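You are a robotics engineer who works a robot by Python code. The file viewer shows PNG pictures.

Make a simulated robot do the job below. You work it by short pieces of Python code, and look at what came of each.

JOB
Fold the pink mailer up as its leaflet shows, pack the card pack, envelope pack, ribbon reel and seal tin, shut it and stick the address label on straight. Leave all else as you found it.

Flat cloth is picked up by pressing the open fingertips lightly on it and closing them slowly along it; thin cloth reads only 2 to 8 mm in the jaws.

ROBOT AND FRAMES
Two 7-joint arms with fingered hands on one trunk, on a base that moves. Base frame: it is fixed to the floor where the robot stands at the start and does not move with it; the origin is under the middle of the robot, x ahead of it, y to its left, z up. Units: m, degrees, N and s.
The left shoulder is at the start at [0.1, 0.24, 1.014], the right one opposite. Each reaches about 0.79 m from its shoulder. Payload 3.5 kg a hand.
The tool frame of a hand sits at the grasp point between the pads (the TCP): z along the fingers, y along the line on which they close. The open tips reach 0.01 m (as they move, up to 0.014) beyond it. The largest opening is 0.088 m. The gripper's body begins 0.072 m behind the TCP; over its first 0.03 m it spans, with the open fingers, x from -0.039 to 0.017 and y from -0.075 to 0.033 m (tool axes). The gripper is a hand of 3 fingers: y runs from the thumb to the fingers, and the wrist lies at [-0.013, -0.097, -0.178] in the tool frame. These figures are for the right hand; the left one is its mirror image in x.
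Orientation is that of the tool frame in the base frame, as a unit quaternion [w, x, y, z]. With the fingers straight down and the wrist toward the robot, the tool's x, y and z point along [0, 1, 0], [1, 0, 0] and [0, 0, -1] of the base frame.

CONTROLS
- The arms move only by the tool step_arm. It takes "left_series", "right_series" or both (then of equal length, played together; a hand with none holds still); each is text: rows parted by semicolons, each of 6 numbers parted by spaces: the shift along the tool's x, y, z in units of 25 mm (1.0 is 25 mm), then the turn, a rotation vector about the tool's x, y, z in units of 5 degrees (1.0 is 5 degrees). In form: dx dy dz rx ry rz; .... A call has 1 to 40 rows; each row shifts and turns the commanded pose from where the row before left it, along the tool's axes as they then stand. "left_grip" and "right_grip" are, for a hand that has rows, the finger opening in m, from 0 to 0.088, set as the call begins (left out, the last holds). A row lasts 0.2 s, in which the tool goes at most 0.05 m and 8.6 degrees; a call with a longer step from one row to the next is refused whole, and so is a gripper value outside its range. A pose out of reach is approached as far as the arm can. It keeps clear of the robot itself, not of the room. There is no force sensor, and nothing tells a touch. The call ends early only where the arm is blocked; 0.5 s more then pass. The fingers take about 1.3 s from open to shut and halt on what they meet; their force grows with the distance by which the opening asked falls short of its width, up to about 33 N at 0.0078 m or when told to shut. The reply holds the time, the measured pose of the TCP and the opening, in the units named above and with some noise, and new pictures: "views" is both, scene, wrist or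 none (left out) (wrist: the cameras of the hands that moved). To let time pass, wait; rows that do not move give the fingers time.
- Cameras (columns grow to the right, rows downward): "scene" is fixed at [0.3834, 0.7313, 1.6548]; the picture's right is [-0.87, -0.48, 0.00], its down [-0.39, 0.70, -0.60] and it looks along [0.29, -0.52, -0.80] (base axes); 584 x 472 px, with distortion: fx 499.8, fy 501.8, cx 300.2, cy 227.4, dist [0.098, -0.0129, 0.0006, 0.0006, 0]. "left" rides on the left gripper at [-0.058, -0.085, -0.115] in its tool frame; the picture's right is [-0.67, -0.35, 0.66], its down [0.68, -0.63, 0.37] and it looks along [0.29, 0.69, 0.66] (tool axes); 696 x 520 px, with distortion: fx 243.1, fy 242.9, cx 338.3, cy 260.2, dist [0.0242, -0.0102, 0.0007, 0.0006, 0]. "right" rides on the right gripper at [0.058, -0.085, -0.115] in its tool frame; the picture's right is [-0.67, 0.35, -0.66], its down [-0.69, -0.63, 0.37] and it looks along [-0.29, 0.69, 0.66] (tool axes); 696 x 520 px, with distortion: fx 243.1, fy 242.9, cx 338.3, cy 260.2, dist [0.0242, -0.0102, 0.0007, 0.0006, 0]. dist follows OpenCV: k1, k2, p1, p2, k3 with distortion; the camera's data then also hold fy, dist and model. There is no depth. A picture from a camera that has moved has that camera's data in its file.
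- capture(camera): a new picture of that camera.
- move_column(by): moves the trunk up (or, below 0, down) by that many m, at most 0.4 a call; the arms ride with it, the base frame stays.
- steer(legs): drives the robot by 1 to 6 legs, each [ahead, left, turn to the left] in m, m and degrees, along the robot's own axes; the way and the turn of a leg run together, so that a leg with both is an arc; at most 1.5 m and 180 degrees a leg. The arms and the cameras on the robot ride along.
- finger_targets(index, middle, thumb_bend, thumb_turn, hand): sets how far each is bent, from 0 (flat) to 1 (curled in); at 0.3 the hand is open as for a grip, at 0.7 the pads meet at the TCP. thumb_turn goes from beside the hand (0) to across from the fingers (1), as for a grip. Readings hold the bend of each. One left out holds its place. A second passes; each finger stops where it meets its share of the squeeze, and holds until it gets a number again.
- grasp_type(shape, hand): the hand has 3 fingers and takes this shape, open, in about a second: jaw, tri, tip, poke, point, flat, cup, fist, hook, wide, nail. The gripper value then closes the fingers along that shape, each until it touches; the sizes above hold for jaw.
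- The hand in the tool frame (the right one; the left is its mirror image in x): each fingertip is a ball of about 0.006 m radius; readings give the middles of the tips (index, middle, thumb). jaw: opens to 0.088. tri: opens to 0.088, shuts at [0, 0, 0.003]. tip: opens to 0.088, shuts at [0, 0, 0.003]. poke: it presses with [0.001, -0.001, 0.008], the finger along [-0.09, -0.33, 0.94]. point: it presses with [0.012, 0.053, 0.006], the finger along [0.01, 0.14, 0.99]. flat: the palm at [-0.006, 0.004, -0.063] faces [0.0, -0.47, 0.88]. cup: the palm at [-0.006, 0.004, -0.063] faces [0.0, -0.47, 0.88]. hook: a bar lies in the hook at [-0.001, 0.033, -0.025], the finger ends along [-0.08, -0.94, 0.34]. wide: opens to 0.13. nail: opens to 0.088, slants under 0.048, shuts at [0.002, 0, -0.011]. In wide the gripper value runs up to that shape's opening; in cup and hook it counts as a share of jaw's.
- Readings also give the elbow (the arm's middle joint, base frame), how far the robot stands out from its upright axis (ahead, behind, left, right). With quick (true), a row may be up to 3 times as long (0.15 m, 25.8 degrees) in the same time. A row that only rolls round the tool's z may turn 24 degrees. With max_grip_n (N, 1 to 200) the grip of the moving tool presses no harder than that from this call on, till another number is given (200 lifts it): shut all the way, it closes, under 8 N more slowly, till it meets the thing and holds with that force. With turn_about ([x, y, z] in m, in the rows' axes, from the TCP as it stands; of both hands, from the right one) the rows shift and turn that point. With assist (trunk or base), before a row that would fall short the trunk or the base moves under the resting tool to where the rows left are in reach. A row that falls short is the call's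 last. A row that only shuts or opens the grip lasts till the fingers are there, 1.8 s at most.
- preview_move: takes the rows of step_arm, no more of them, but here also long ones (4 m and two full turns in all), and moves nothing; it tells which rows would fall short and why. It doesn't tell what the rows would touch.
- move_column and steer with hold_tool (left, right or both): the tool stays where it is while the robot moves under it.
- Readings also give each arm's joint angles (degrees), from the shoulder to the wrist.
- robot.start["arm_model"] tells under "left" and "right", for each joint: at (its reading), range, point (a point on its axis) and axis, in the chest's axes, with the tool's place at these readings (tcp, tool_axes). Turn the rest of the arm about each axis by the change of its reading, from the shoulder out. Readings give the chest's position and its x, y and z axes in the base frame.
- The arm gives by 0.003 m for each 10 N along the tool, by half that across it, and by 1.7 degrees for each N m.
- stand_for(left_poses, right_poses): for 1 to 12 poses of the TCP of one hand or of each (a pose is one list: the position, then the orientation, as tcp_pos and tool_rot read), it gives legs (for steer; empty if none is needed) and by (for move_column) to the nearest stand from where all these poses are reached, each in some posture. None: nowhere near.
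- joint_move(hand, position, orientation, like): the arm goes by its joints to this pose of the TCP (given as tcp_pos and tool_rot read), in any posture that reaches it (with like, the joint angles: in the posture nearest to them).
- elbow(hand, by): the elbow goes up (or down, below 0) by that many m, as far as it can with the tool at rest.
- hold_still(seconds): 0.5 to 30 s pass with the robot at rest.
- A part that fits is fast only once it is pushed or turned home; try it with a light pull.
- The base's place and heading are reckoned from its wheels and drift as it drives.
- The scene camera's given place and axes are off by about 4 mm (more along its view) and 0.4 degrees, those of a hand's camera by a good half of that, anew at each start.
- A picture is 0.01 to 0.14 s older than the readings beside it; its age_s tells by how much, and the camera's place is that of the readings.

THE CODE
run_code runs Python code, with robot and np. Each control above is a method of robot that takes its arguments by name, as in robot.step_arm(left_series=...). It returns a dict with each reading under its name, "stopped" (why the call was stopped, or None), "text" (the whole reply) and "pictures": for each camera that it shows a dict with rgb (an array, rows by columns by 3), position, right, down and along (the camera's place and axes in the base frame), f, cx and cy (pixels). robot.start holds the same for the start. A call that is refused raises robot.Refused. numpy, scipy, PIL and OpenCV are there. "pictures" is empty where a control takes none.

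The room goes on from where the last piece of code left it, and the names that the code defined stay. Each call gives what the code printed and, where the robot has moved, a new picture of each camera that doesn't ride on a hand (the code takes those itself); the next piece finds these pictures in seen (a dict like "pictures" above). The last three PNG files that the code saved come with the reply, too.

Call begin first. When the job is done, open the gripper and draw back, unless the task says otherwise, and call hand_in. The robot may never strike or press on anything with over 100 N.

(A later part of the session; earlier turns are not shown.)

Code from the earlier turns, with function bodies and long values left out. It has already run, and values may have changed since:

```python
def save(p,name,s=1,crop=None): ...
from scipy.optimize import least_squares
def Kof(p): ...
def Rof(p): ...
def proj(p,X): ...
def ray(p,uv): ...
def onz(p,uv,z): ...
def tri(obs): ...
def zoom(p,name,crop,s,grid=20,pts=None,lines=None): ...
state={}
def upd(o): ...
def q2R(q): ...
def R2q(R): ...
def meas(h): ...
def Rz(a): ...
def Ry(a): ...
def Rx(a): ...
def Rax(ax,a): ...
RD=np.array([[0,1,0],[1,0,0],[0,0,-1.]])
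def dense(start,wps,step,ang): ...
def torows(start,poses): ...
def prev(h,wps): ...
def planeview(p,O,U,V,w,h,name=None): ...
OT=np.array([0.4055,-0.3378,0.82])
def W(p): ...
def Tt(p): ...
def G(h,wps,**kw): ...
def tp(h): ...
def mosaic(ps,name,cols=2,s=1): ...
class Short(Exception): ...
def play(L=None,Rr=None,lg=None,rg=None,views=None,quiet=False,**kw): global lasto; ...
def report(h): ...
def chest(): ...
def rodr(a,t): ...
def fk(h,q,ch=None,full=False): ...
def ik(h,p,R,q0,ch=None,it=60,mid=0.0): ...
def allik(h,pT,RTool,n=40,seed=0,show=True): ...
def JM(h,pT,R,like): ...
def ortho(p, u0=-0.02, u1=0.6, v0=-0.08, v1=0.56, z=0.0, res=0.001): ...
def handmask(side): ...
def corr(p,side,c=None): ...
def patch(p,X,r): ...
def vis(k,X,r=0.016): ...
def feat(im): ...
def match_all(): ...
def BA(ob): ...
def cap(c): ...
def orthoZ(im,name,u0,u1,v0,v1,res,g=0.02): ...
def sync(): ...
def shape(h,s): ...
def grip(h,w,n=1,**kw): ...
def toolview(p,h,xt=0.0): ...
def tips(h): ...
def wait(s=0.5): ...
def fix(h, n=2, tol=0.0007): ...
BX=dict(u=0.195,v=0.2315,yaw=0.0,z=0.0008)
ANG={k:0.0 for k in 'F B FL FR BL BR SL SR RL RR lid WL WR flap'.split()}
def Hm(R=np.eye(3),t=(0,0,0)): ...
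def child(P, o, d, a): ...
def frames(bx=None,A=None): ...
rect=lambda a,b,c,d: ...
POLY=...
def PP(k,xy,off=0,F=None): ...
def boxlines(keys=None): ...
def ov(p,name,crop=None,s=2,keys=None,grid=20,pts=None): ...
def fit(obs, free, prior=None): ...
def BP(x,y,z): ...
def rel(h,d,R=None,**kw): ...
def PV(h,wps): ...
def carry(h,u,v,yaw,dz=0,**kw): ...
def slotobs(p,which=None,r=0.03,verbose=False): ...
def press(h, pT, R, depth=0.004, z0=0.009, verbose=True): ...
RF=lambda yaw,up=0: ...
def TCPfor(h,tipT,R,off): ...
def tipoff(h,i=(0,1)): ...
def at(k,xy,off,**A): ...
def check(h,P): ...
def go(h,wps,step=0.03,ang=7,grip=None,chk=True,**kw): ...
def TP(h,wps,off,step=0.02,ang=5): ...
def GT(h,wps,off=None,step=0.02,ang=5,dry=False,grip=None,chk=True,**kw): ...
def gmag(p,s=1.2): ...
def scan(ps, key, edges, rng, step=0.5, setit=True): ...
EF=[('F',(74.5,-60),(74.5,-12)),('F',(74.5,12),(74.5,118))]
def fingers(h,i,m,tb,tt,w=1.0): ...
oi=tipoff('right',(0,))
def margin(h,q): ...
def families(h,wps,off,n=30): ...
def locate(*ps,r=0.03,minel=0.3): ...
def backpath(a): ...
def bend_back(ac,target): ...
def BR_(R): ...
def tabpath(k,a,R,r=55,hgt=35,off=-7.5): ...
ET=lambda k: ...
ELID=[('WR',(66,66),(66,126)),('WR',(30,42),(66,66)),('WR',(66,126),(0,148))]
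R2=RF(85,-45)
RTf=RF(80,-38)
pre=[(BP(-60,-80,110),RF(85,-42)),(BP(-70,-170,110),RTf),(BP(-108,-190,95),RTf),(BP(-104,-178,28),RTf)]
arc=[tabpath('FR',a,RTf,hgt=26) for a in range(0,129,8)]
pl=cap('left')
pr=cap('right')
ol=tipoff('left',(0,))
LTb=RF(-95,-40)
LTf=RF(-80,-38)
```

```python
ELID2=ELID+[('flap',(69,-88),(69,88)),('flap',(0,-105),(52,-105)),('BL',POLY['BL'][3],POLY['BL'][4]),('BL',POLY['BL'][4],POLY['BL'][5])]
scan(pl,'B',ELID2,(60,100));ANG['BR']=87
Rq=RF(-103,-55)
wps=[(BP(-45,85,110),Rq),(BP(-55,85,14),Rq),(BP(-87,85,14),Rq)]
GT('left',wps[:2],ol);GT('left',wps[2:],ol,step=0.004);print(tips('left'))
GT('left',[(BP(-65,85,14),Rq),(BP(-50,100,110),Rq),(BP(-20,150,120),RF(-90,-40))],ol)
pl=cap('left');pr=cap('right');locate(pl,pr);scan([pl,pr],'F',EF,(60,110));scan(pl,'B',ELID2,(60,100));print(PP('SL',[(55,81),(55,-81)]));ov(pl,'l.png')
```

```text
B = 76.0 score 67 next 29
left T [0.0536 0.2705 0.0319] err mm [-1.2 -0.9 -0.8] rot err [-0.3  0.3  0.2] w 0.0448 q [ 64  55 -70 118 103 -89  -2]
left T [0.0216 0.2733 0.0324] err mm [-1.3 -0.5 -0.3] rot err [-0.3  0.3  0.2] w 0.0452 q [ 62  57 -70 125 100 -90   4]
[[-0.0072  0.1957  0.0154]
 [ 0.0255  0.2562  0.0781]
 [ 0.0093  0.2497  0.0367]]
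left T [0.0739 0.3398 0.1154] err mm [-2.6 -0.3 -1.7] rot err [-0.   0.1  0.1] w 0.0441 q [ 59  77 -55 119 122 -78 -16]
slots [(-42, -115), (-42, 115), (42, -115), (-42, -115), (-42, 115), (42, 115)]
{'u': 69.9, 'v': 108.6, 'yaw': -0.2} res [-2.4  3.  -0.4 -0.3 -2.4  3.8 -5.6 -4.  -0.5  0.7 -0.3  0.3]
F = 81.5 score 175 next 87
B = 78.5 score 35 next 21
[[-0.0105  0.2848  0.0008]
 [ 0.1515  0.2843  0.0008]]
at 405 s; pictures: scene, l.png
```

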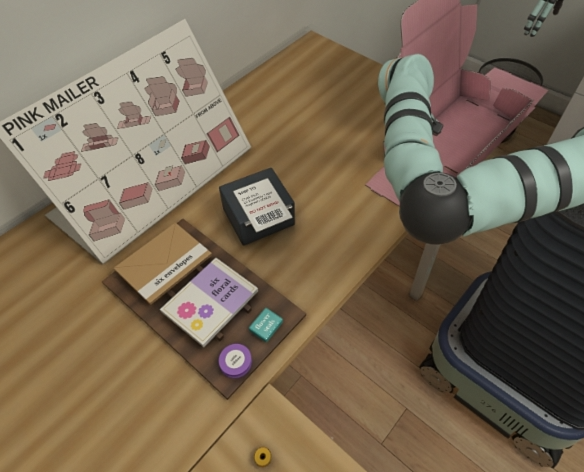

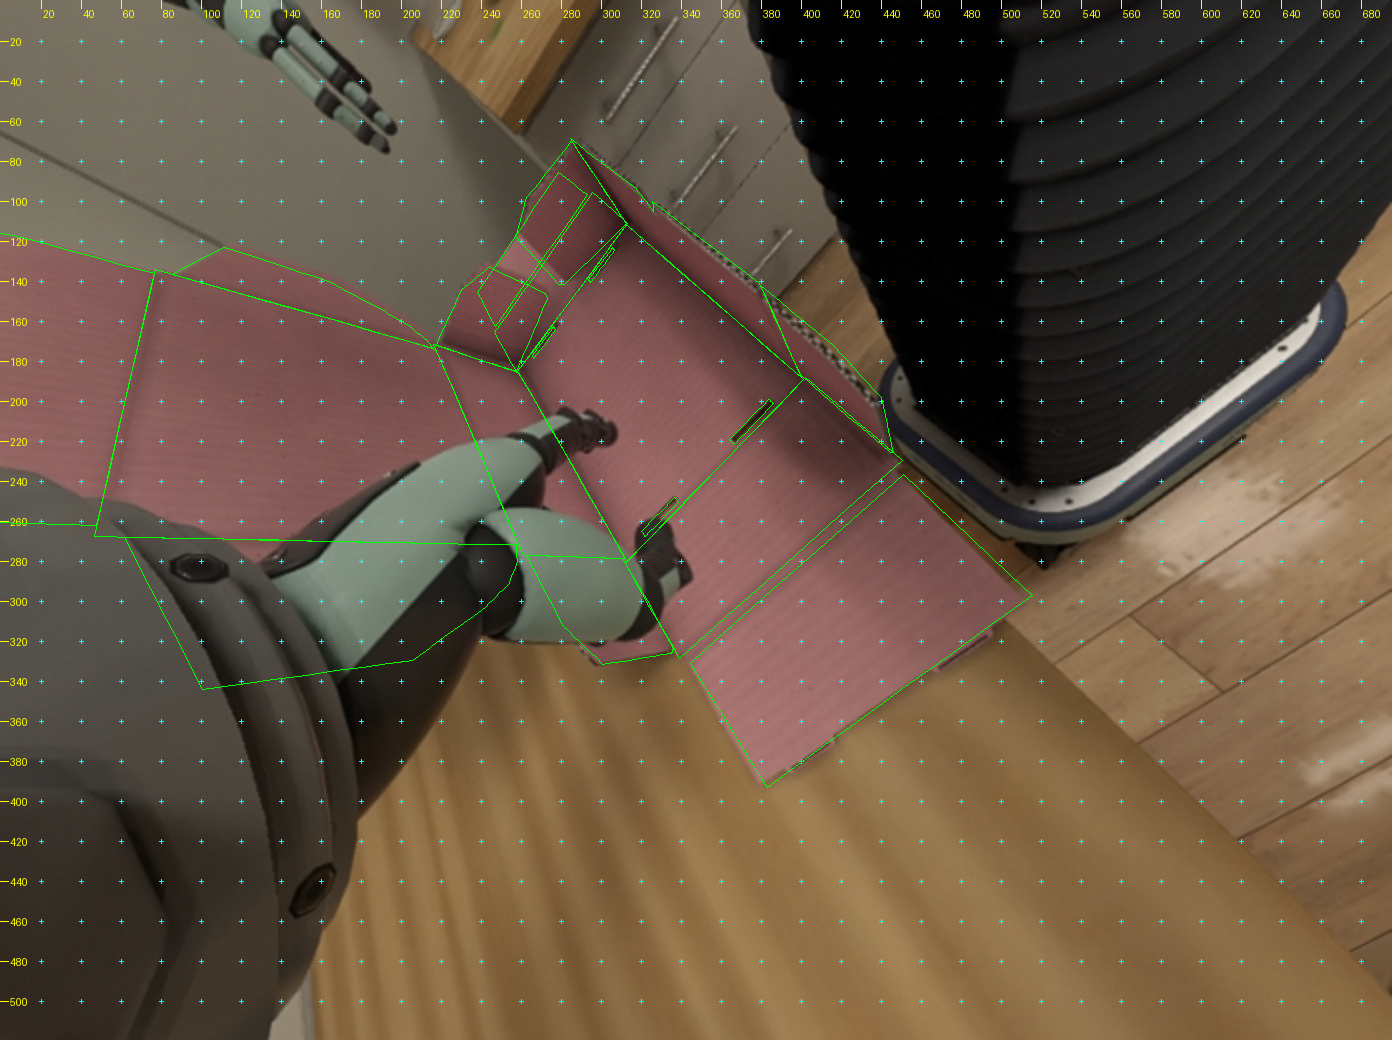

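```python
def locate(*ps,r=0.03,minel=0.3,only=None):
    ob=sum([slotobs(p,r=r,which=only) for p in ps],[])
    ob=[o for o in ob if -ray(o[0],o[3])[0][2]>minel]
    while len(ob)>=2:
        Q=np.array([Tt(onz(o[0],o[3],OT[2]+BX['z'])[0])[:2] for o in ob]);M_=np.array([o[2] for o in ob])/1000
        def res(x): return (M_@Rz(x[2])[:2,:2].T+x[:2]-Q).ravel()*1000
        s=least_squares(lambda x:np.r_[res(x),(x[2]-BX['yaw'])*0.3],[BX['u'],BX['v'],BX['yaw']],loss='soft_l1');e=np.linalg.norm(res(s.x).reshape(-1,2),axis=1)
        if e.max()>2.2 and len(ob)>2: ob.pop(e.argmax());continue
        BX.update(u=float(s.x[0]),v=float(s.x[1]),yaw=float(s.x[2]));print('box',np.round(s.x*[1000,1000,1],1),[o[2] for o in ob],np.round(e,1));return
    print('no fix')
locate(pl,pr)
GT('left',[(BP(40,215,110),LTb)],ol)
RHr=Ry(-8)@Rz(90)@RD
G('right',[(BP(-5,-100,140),RHr),(BP(-5,-20,120),RHr)],grip=0.088);press('right',BP(-5,-20,0),RHr,depth=0.005)
pl=cap('left');pr=cap('right');locate(pl,pr);ANG['B']=82
pre=[(BP(100,240,90),LTb),(BP(112,178,28),LTb)]
arc=[tabpath('BL',a,LTb,r=50,hgt=26) for a in range(0,129,8)]
GT('left',pre,ol);GT('left',arc,ol,step=0.01);print(tips('left')[0],arc[-1][0]);p1=cap('left');pr1=cap('right')
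GT('left',[tabpath('BL',a,LTb,r=50,hgt=26) for a in range(120,63,-8)],ol,step=0.01)
GT('left',[(BP(20,220,110),RF(-88,-38))],ol)
pl=cap('left');pr=cap('right');locate(pl,pr);scan(pl,'B',ELID+[('flap',(69,-88),(69,88)),('lid',(0,-110.5),(0,110.5))],(60,100));scan([pl,pr],'BL',ET('BL'),(70,110));ov(pl,'l.png');mosaic([p1,pr1],'m.png')
```

```text
box [ 66.2 108.2  -1.7] [(-42, -115), (-42, 115), (42, -115)] [0.8 0.2 0.9]
left T [0.1287 0.4046 0.1056] err mm [-1.2  0.6 -1.5] rot err [-0.1  0.2 -0. ] w 0.0441 q [ 58  75 -53 101 132 -87 -36]
right T [0.0602 0.0884 0.1205] err mm [-0.5  0.1  0.5] rot err [ 0.  -0.2 -0.3] w 0.0806 q [  80   57  -75  125 -116   53  161]
right T [0.0603 0.0904 0.0262] err mm [-0.4  2.   2.4] rot err [-0.2  0.3  0.3] w 0.0806 q [  68   50  -79  117 -126   48  158]
right T [0.0601 0.0897 0.0111] err mm [-0.5  1.4  4.3] rot err [ 0.3 -0.   0.4] w 0.0803 q [  66   50  -80  116 -127   46  157]
tips z [0.0093 0.0094 0.0104]
box [ 67.9 105.8  -1.5] [(-42, 115), (42, -115), (42, 115)] [0.6 1.6 0.4]
left T [0.2001 0.3626 0.023 ] err mm [-1.6 -0.4 -2.1] rot err [-0.1  0.2 -0. ] w 0.0441 q [ 60  54 -56  76 123 -86 -43]
left T [0.1251 0.2811 0.0281] err mm [-1.9  0.6 -1.6] rot err [-0.1  0.2 -0. ] w 0.0535 q [ 58  55 -59 100 112 -79 -23]
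[0.0936 0.1928 0.0405] [0.1098 0.1984 0.0327]
left T [0.1289 0.3377 0.0287] err mm [-1.8  3.7 -0.7] rot err [-0.2  0.2  0.1] w 0.0446 q [ 55  61 -56  99 116 -80 -31]
left T [0.0998 0.409  0.1026] err mm [-0.8  0.3 -1.6] rot err [ 0.3 -0.  -0.1] w 0.0445 q [ 51  80 -49 108 129 -79 -32]
box [ 66.5 109.7  -1.9] [(-42, -115), (-42, 115), (42, -115), (42, 115)] [0.9 0.7 0.6 0.8]
B = 75.0 score 43 next 15
BL = 88.5 score 150 next 117
at 430 s; pictures: scene, l.png, m.png
```

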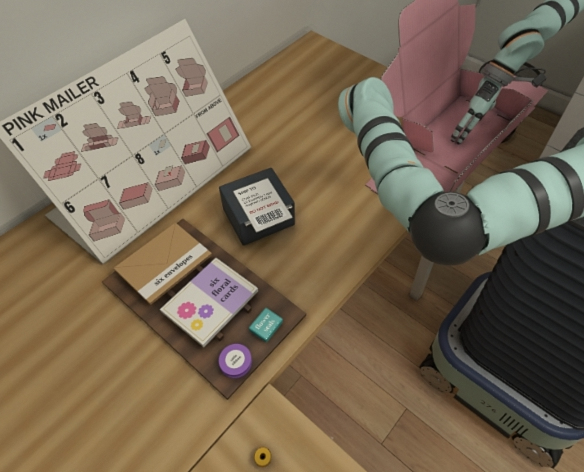

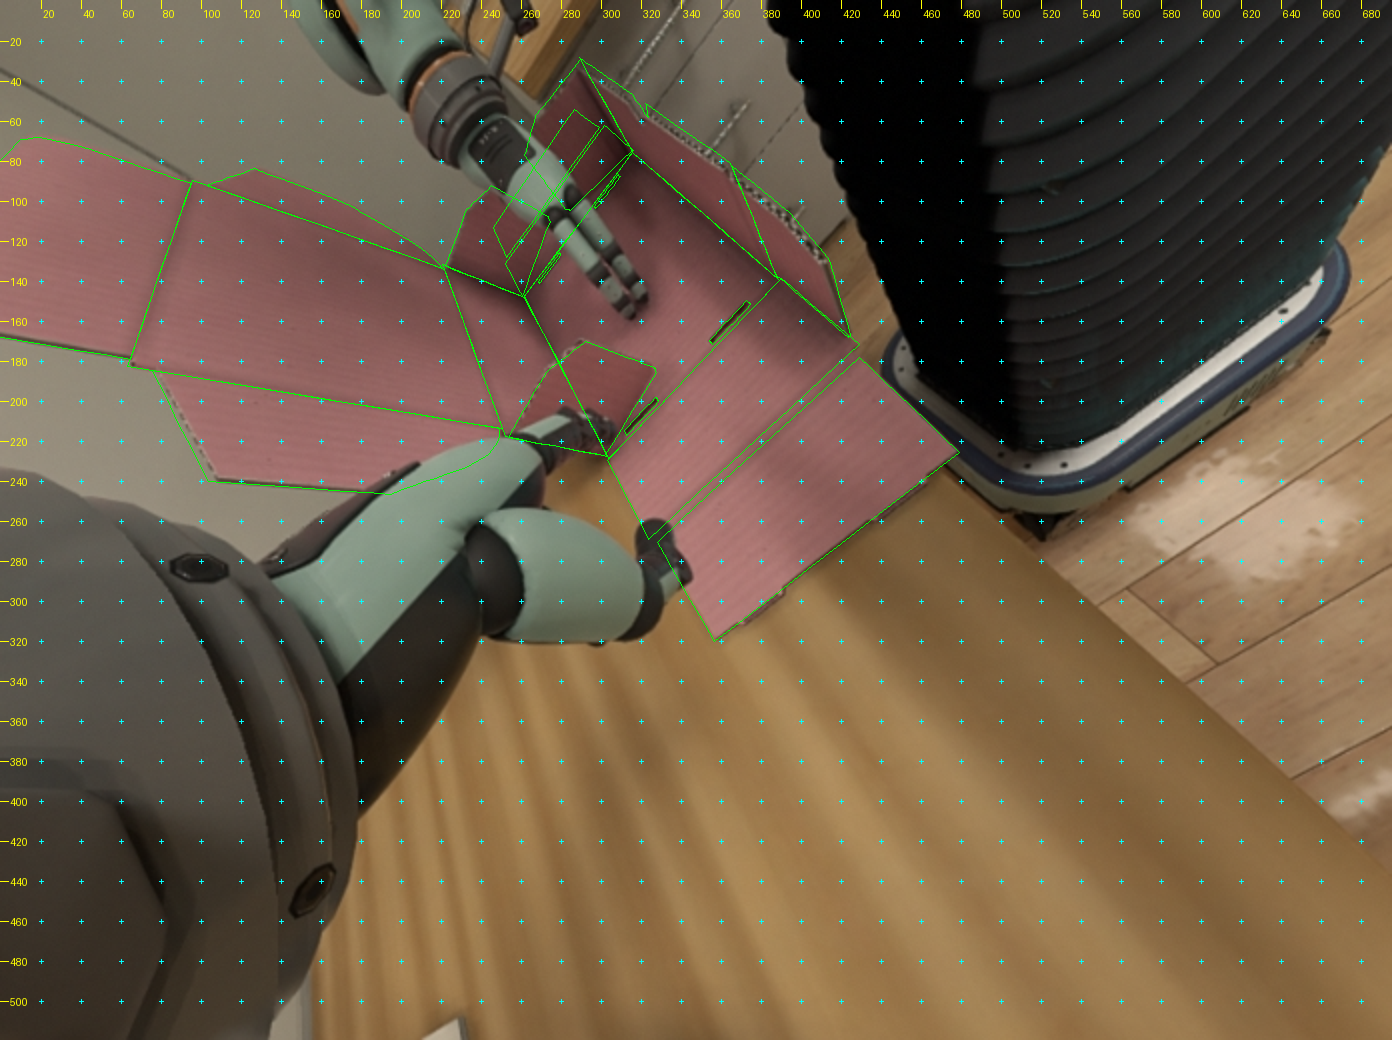

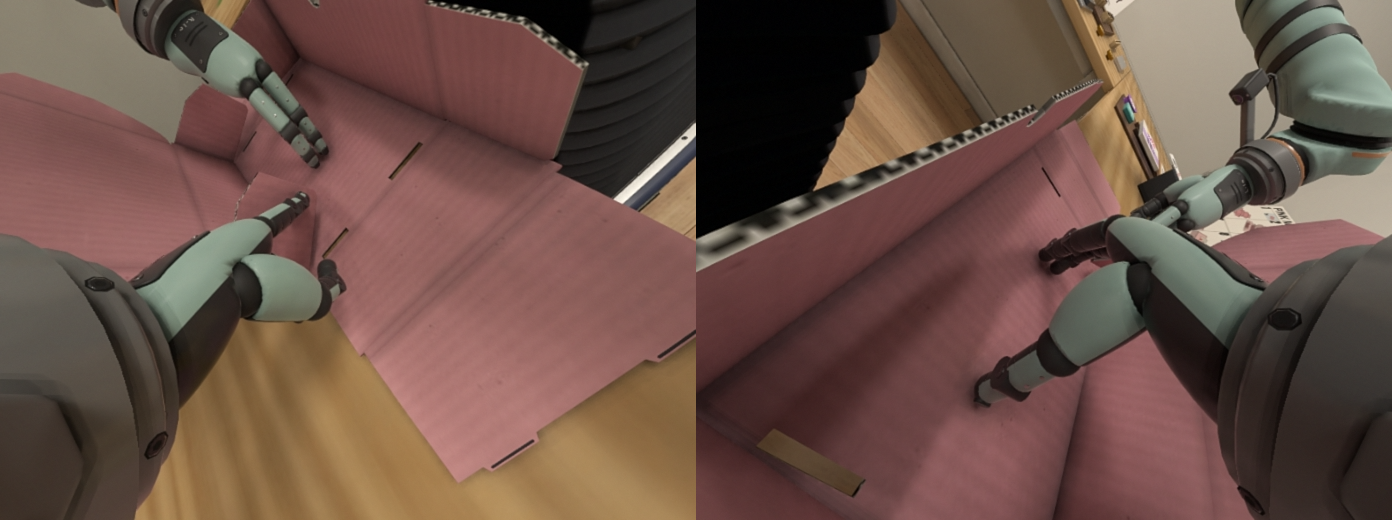

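```python
ANG['F']=86
pre=[(BP(-108,200,105),LTf),(BP(-108,176,28),LTf)]
arc=[tabpath('FL',a,LTf,r=50,hgt=26) for a in range(0,129,8)]
GT('left',pre,ol);GT('left',arc,ol,step=0.01);print(tips('left')[0],arc[-1][0]);p1=cap('left');pr1=cap('right')
GT('left',[tabpath('FL',a,LTf,r=50,hgt=26) for a in range(120,63,-8)],ol,step=0.01)
GT('left',[(BP(-10,220,110),RF(-85,-38))],ol)
pl=cap('left');pr=cap('right');locate(pl,pr);scan([pl,pr],'F',EF,(60,110));scan([pl,pr],'FL',ET('FL'),(70,110));ov(pl,'l.png',(150,0,550,350),3);mosaic([p1,pr1],'m.png')
```

```text
left T [-0.0419  0.3718  0.021 ] err mm [-1.6 -1.  -1.2] rot err [-0.4  0.1 -0.1] w 0.0445 q [ 31  90 -53 137  93 -51 -13]
left T [0.0258 0.2878 0.0228] err mm [-1.8 -0.4 -1.2] rot err [-0.2  0.2  0. ] w 0.0407 q [ 47  68 -58 127  92 -67   4]
[0.0334 0.2086 0.0246] [0.0322 0.2045 0.0298]
left T [0.027  0.342  0.0227] err mm [ 0.   0.3 -1.1] rot err [-0.3  0.3  0. ] w 0.0425 q [ 42  77 -56 126  99 -62  -9]
left T [0.0643 0.414  0.1042] err mm [-2.1  0.3  0. ] rot err [-0.4  0.1  0.1] w 0.0446 q [ 47  89 -48 117 129 -72 -31]
box [ 64.8 105.   -1.5] [(-42, -115), (42, 115)] [0.7 0.7]
F = 81.5 score 166 next 85
FL = 88.5 score 169 next 147
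at 446 s; pictures: scene, l.png, m.png
```

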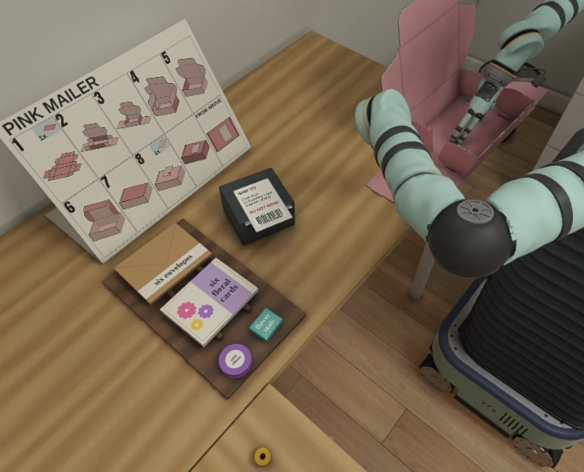

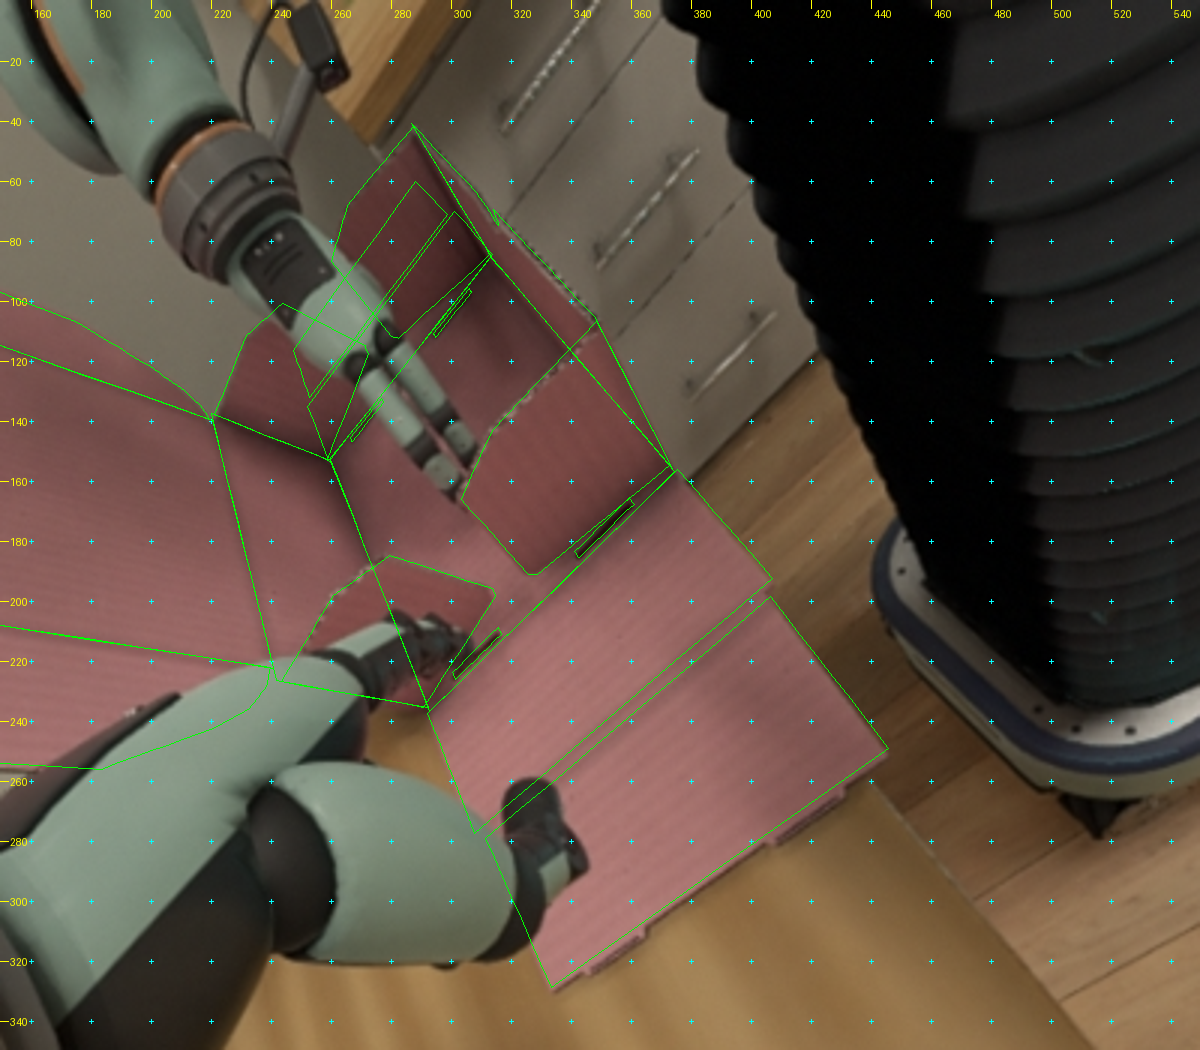

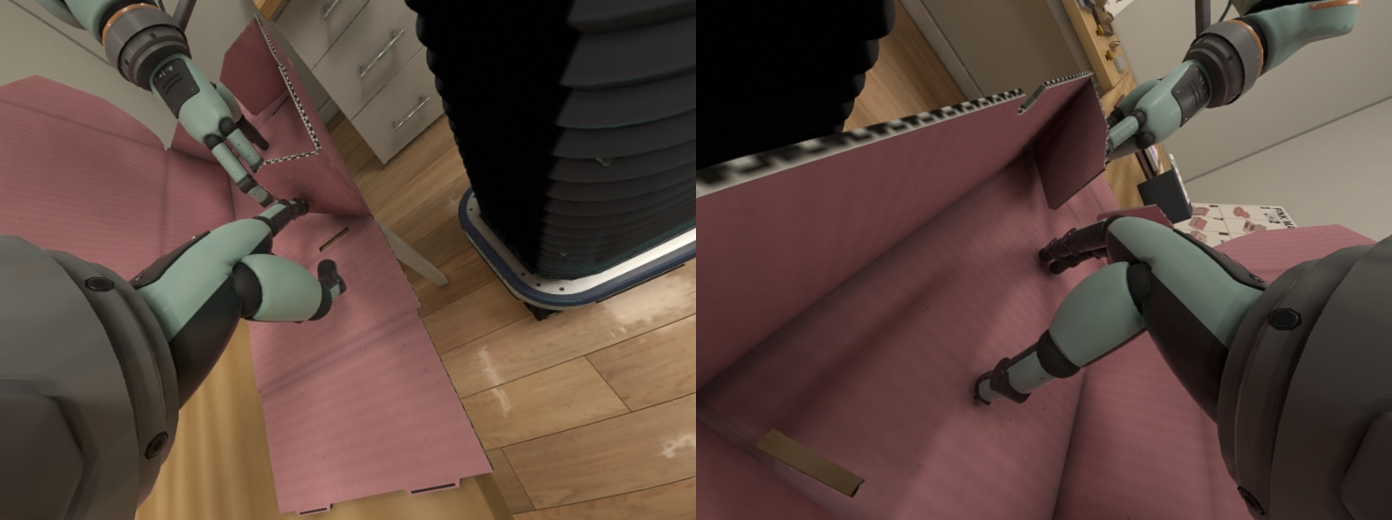

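```python
Rb=RF(-97,-22)
GT('left',[(BP(105,220,75),Rb),(BP(112,150,50),Rb),(BP(110,100,42),Rb)],ol)
GT('left',[(at('B',(42,100),-7.5,B=a),Rb) for a in (76,80,84,88,92,94)],ol,step=0.005);print(tips('left')[0])
GT('left',[(BP(102,105,42),Rb),(BP(104,170,55),Rb),(BP(20,220,110),RF(-88,-38))],ol)
pl=cap('left');pr=cap('right');locate(pl,pr)
ELL=ELID+[('flap',(69,-88),(69,88)),('WL',(66,-66),(66,-126)),('WL',(0,-148),(66,-126))]
scan(pl,'B',ELL,(60,100))
Rf=RF(-70,-30)
GT('left',[(BP(-110,150,110),Rf),(BP(-112,95,50),Rf)],ol)
GT('left',[(at('F',(50,-95),-7.5,F=a),Rf) for a in (78,82,86,88.5)],ol,step=0.004)
GT('left',[(BP(-108,110,50),Rf)],ol);pr=cap('right');scan(pr,'F',[('F',(74.5,-118),(74.5,-12)),('F',(74.5,12),(74.5,60))],(60,110))
def sidepath(s,a):
    g=1 if s=='L' else -1
    y=73 if a<14 else max(55,73-(a-14)*0.8)
    return (at('S'+s,(56,y*g),-7.5,**{'S'+s:a}),RF(-g*(50+25*min(a,90)/90),12-32*min(a,90)/90))
pre=[(BP(-115,180,45),RF(-60,-10)),(BP(-112,185,-14),RF(-50,12)),(BP(-80,178,-14),RF(-50,12))]
print(sidepath('L',0)[0]);GT('left',pre+[sidepath('L',a) for a in range(0,91,6)],ol,dry=True)
```

```text
left T [0.1977 0.2779 0.0121] err mm [ 0.8 -0.7 -1.4] rot err [-0.2  0.4  0. ] w 0.0446 q [ 58  47 -54  72 133 -80 -53]
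left T [0.1704 0.2805 0.0147] err mm [-0.6  1.2  0. ] rot err [-0.1  0.4  0.4] w 0.0504 q [ 54  51 -53  81 131 -76 -50]
[0.1516 0.1994 0.0507]
left T [0.0977 0.4084 0.1017] err mm [-0.1  0.5 -2.5] rot err [-0.1 -0.2  0. ] w 0.0438 q [ 53  82 -51 110 130 -77 -33]
box [ 67.2 102.9  -1.7] [(-42, -115), (42, -115)] [0.2 0.2]
B = 88.0 score 69 next 17
left hand would fall short: row 8 (row 8: joint 4 at its end (1 is at the shoulder); short by 0.02 m and 2.0 degrees; the last pose is in reach with the trunk moved by 0.05 m; with assist the robot looks for a place from which the rows are in reach)
left fingertips at the last pose, as now bent (base frame): [[0.404, -0.131, 0.869], [0.409, -0.044, 0.901], [0.398, -0.072, 0.867]]
Traceback (most recent call last):
  File "code66", line 10, in <module>
    GT('left',[(BP(-110,150,110),Rf),(BP(-112,95,50),Rf)],ol)
    ~~^^^^^^^^^^^^^^^^^^^^^^^^^^^^^^^^^^^^^^^^^^^^^^^^^^^^^^^
  File "code41", line 16, in GT
    if chk and not check(h,P): raise Short('preview')
                               ^^^^^^^^^^^^^^^^^^^^^^
Short: preview
at 458 s; pictures: scene
```

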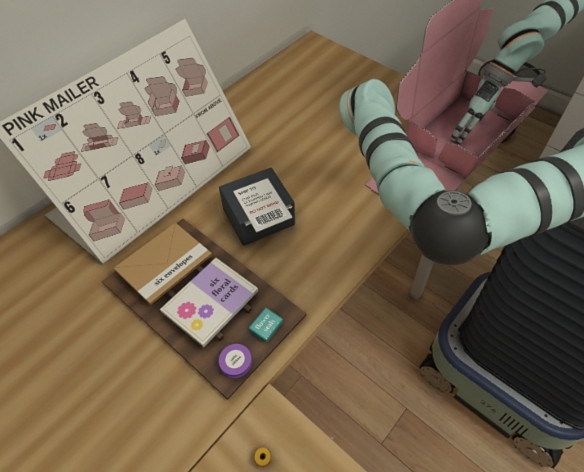

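```python
BX.update(u=0.0655,v=0.1055,yaw=-1.6)
Rf=RF(-80,-12)
GT('left',[(BP(-60,215,80),RF(-85,-25)),(BP(-115,190,50),Rf),(BP(-108,100,42),Rf)],ol)
GT('left',[(at('F',(44,-100),-7.5,F=a),Rf) for a in (78,82,86,88.5)],ol,step=0.004)
GT('left',[(BP(-108,110,42),Rf)],ol);pr=cap('right');EFL=[('F',(74.5,-118),(74.5,-12)),('F',(74.5,12),(74.5,60))];scan(pr,'F',EFL,(60,110))
def sidepath(s,a):
    g=1 if s=='L' else -1
    y=73 if a<14 else max(55,73-(a-14)*0.8)
    return (at('S'+s,(56,y*g),-7.5,**{'S'+s:a}),RF(-g*(50+25*min(a,90)/90),12-30*min(a,90)/90))
pre=[(BP(-115,180,35),RF(-65,-5)),(BP(-112,185,-14),RF(-50,12)),(BP(-80,178,-14),RF(-50,12))]
print(sidepath('L',0)[0])
if GT('left',pre+[sidepath('L',a) for a in range(0,91,6)],ol,dry=True):
    GT('left',pre,ol);fix('left',1);print(tips('left'))
    pl=cap('left');ov(pl,'l.png')
```

```text
left T [-0.0451  0.281  -0.0006] err mm [-2.8 -0.3 -0.9] rot err [-0.3  0.1  0.2] w 0.0445 q [ 29  80 -64 132  99 -20 -43]
left T [-0.024   0.281   0.0032] err mm [-1.5  0.3  0.3] rot err [-0.3  0.1  0.1] w 0.0442 q [ 31  79 -62 129 104 -23 -45]
left T [-0.0437  0.2909  0.0018] err mm [-1.6 -0.5  1.5] rot err [-0.4 -0.1  0.1] w 0.0459 q [ 27  82 -62 132 105 -21 -49]
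F = 88.5 score 114 next 43
[-0.0025  0.2845 -0.0067]
ok
left T [-0.0324  0.3294 -0.0812] err mm [ 0.9 -0.2  0.3] rot err [-0.1 -0.   0.4] w 0.045 q [ -22   41  -16  108  142  -36 -104]
left T [-0.0355  0.3281 -0.0807] err mm [-2.2 -1.6  0.8] rot err [-0.1  0.  -0.1] w 0.045 q [ -22   41  -16  108  142  -36 -104]
[[-0.0123  0.284  -0.0125]
 [-0.0527  0.3603 -0.0481]
 [-0.0367  0.3189 -0.0553]]
at 470 s; pictures: scene, l.png
```

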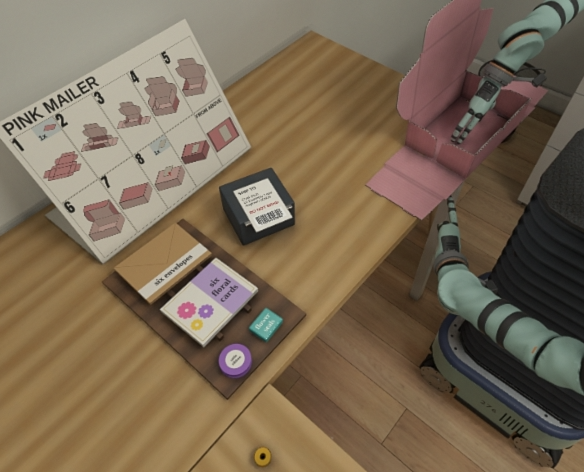

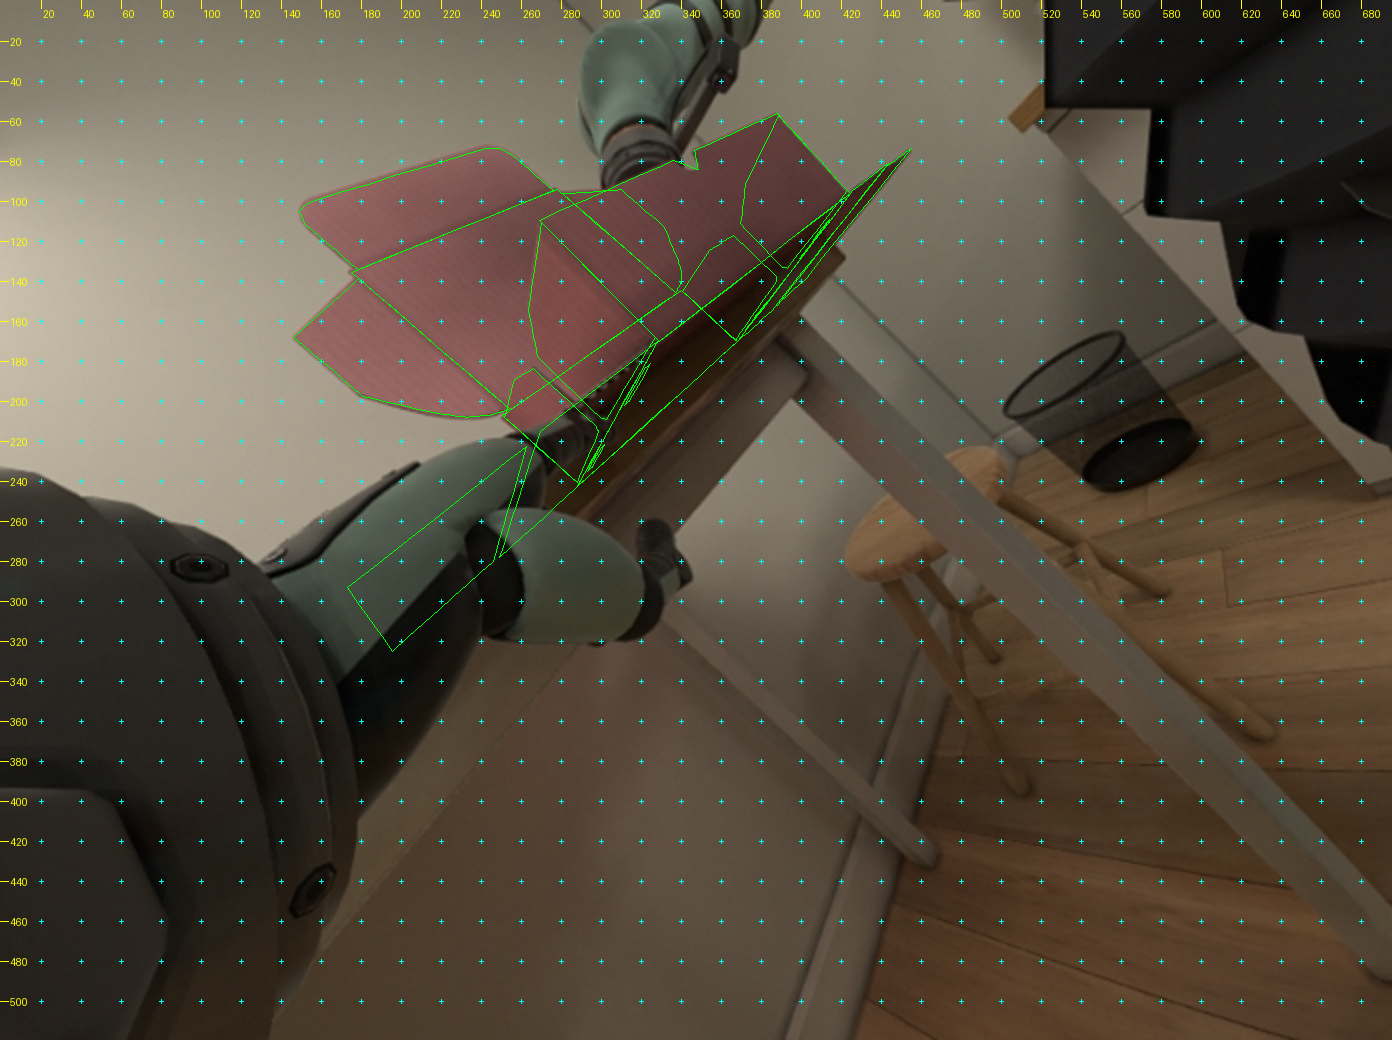

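```python
rel('right',(0,0,-0.001))
GT('left',[(BP(-72,178,-13),RF(-50,12))]+[sidepath('L',a) for a in range(0,37,6)],ol,step=0.008);print(tips('left')[0],sidepath('L',36)[0]);p1=cap('left')
GT('left',[sidepath('L',a) for a in range(42,91,6)],ol,step=0.008);print(tips('left')[0],sidepath('L',90)[0]);p2=cap('left');pr=cap('right')
ANG['SL']=88;ov(pr,'r.png');mosaic([p1,p2],'m.png')
```

```text
right T [0.0598 0.09   0.0103] err mm [-0.8  1.6  4.5] rot err [ 0.8 -0.2  0.1] w 0.0802 q [  66   50  -79  116 -127   46  157]
left T [-0.0088  0.3357 -0.0287] err mm [-1.4 -0.7 -0.5] rot err [ 0.   0.3 -0.5] w 0.0423 q [ -7  68 -29 120 130 -22 -80]
[0.0124 0.2773 0.0231] [0.0149 0.2777 0.0276]
left T [0.0017 0.3131 0.0224] err mm [-2.4  1.5 -0.5] rot err [-0.4  0.3 -0.4] w 0.0517 q [ 36  84 -61 129 101 -28 -32]
[0.0255 0.2368 0.0655] [0.0141 0.2355 0.0568]
at 479 s; pictures: scene, r.png, m.png
```

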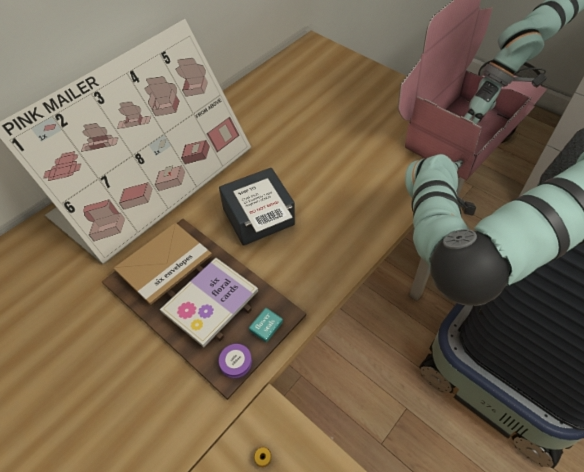

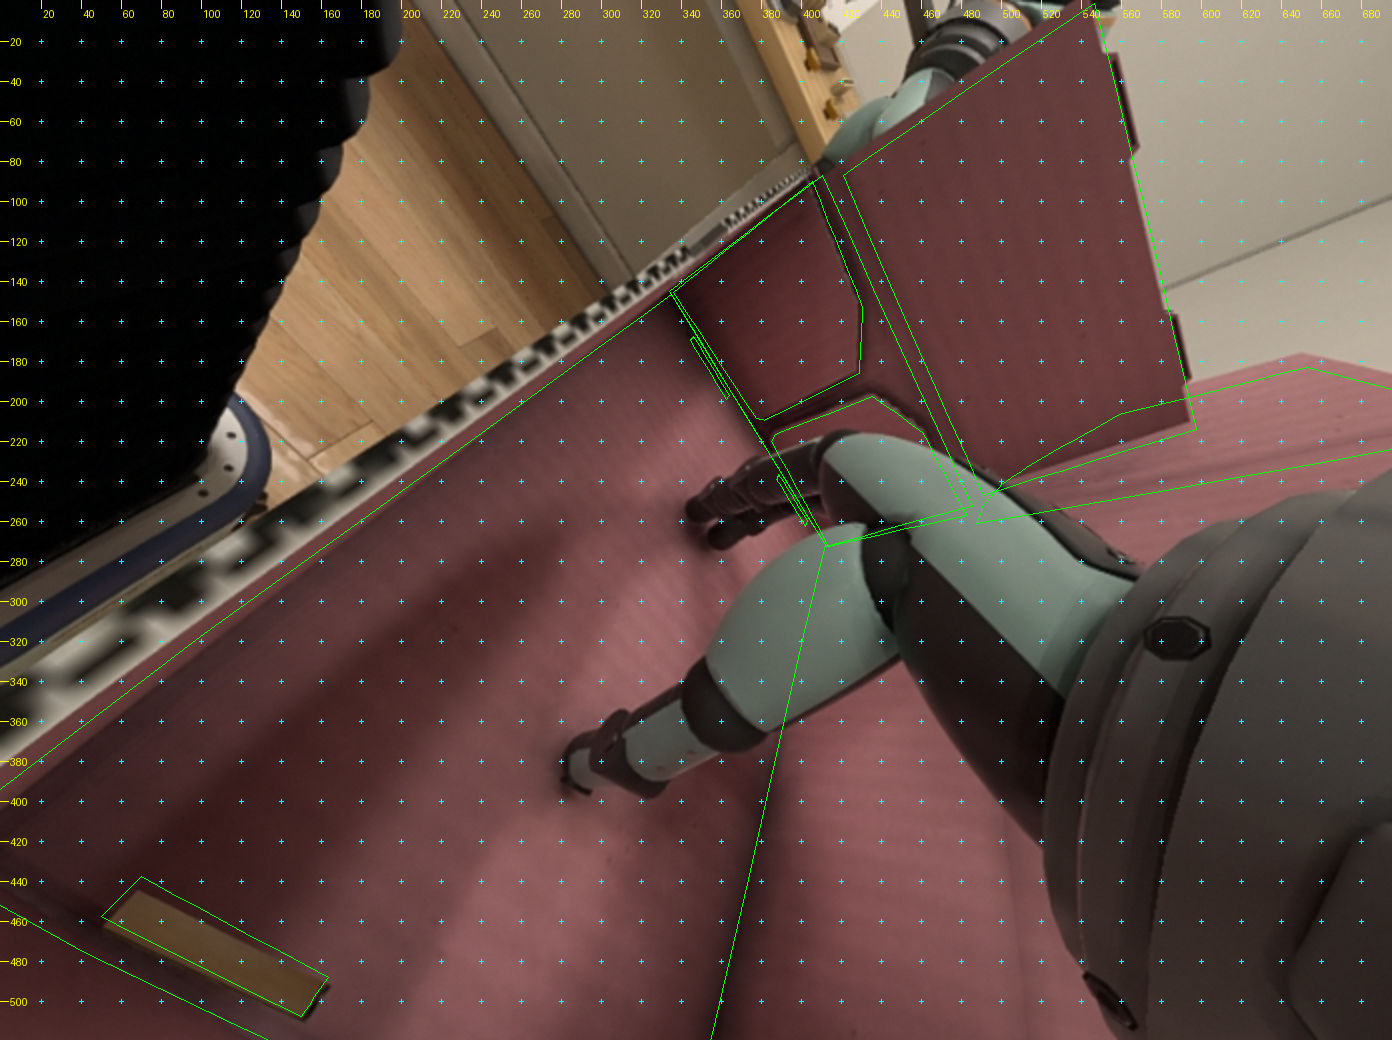

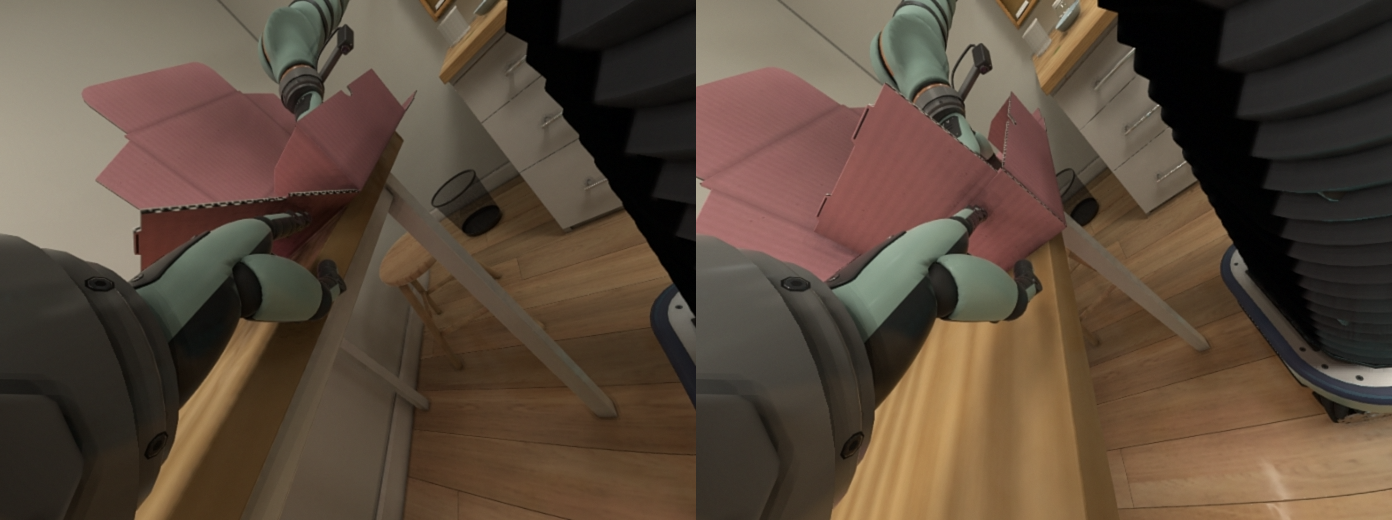

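```python
GT('left',[sidepath('L',a) for a in range(84,35,-6)],ol,step=0.01)
GT('left',[(BP(-50,260,45),RF(-70,-10)),(BP(-20,290,130),RF(-88,-30))],ol)
shape('left','jaw');grip('left',0.088,2)
pl=cap('left');pr=cap('right');locate(pl,pr)
ES=lambda s:[('R'+s,(73.5,-74),(73.5,74)),('R'+s,(0,76.5),(73.5,74)),('R'+s,(0,-76.5),(73.5,-74))]
scan([pl,pr],'SL',ES('L'),(35,95));scan(pl,'B',ELL,(60,100));scan([pl,pr],'F',EF,(60,110));ov(pl,'l.png')
```

```text
left T [-0.0088  0.334  -0.028 ] err mm [-1.4 -2.3  0.2] rot err [-0.1  0.3 -0.3] w 0.0431 q [ -6  68 -30 120 132 -21 -82]
left T [0.0608 0.4793 0.1096] err mm [ 0.   1.5 -3. ] rot err [-0.1  0.4 -0. ] w 0.0445 q [ 27  91 -28 106 146 -80 -52]
jaw [0.31, 0.33, 0.34, 0.98] [[-0.0055, 0.0478, 0.003], [0.0088, 0.0471, 0.0029], [0.0001, -0.0479, 0.0018]]
left T [0.0609 0.4793 0.1093] err mm [ 0.1  1.5 -3.3] rot err [-0.1  0.2 -0.2] w 0.079 q [ 27  91 -28 106 146 -80 -52]
no fix
SL = 61.0 score 100 next 92
B = 86.0 score 45 next 37
F = 85.0 score 126 next 103
at 489 s; pictures: scene, l.png
```

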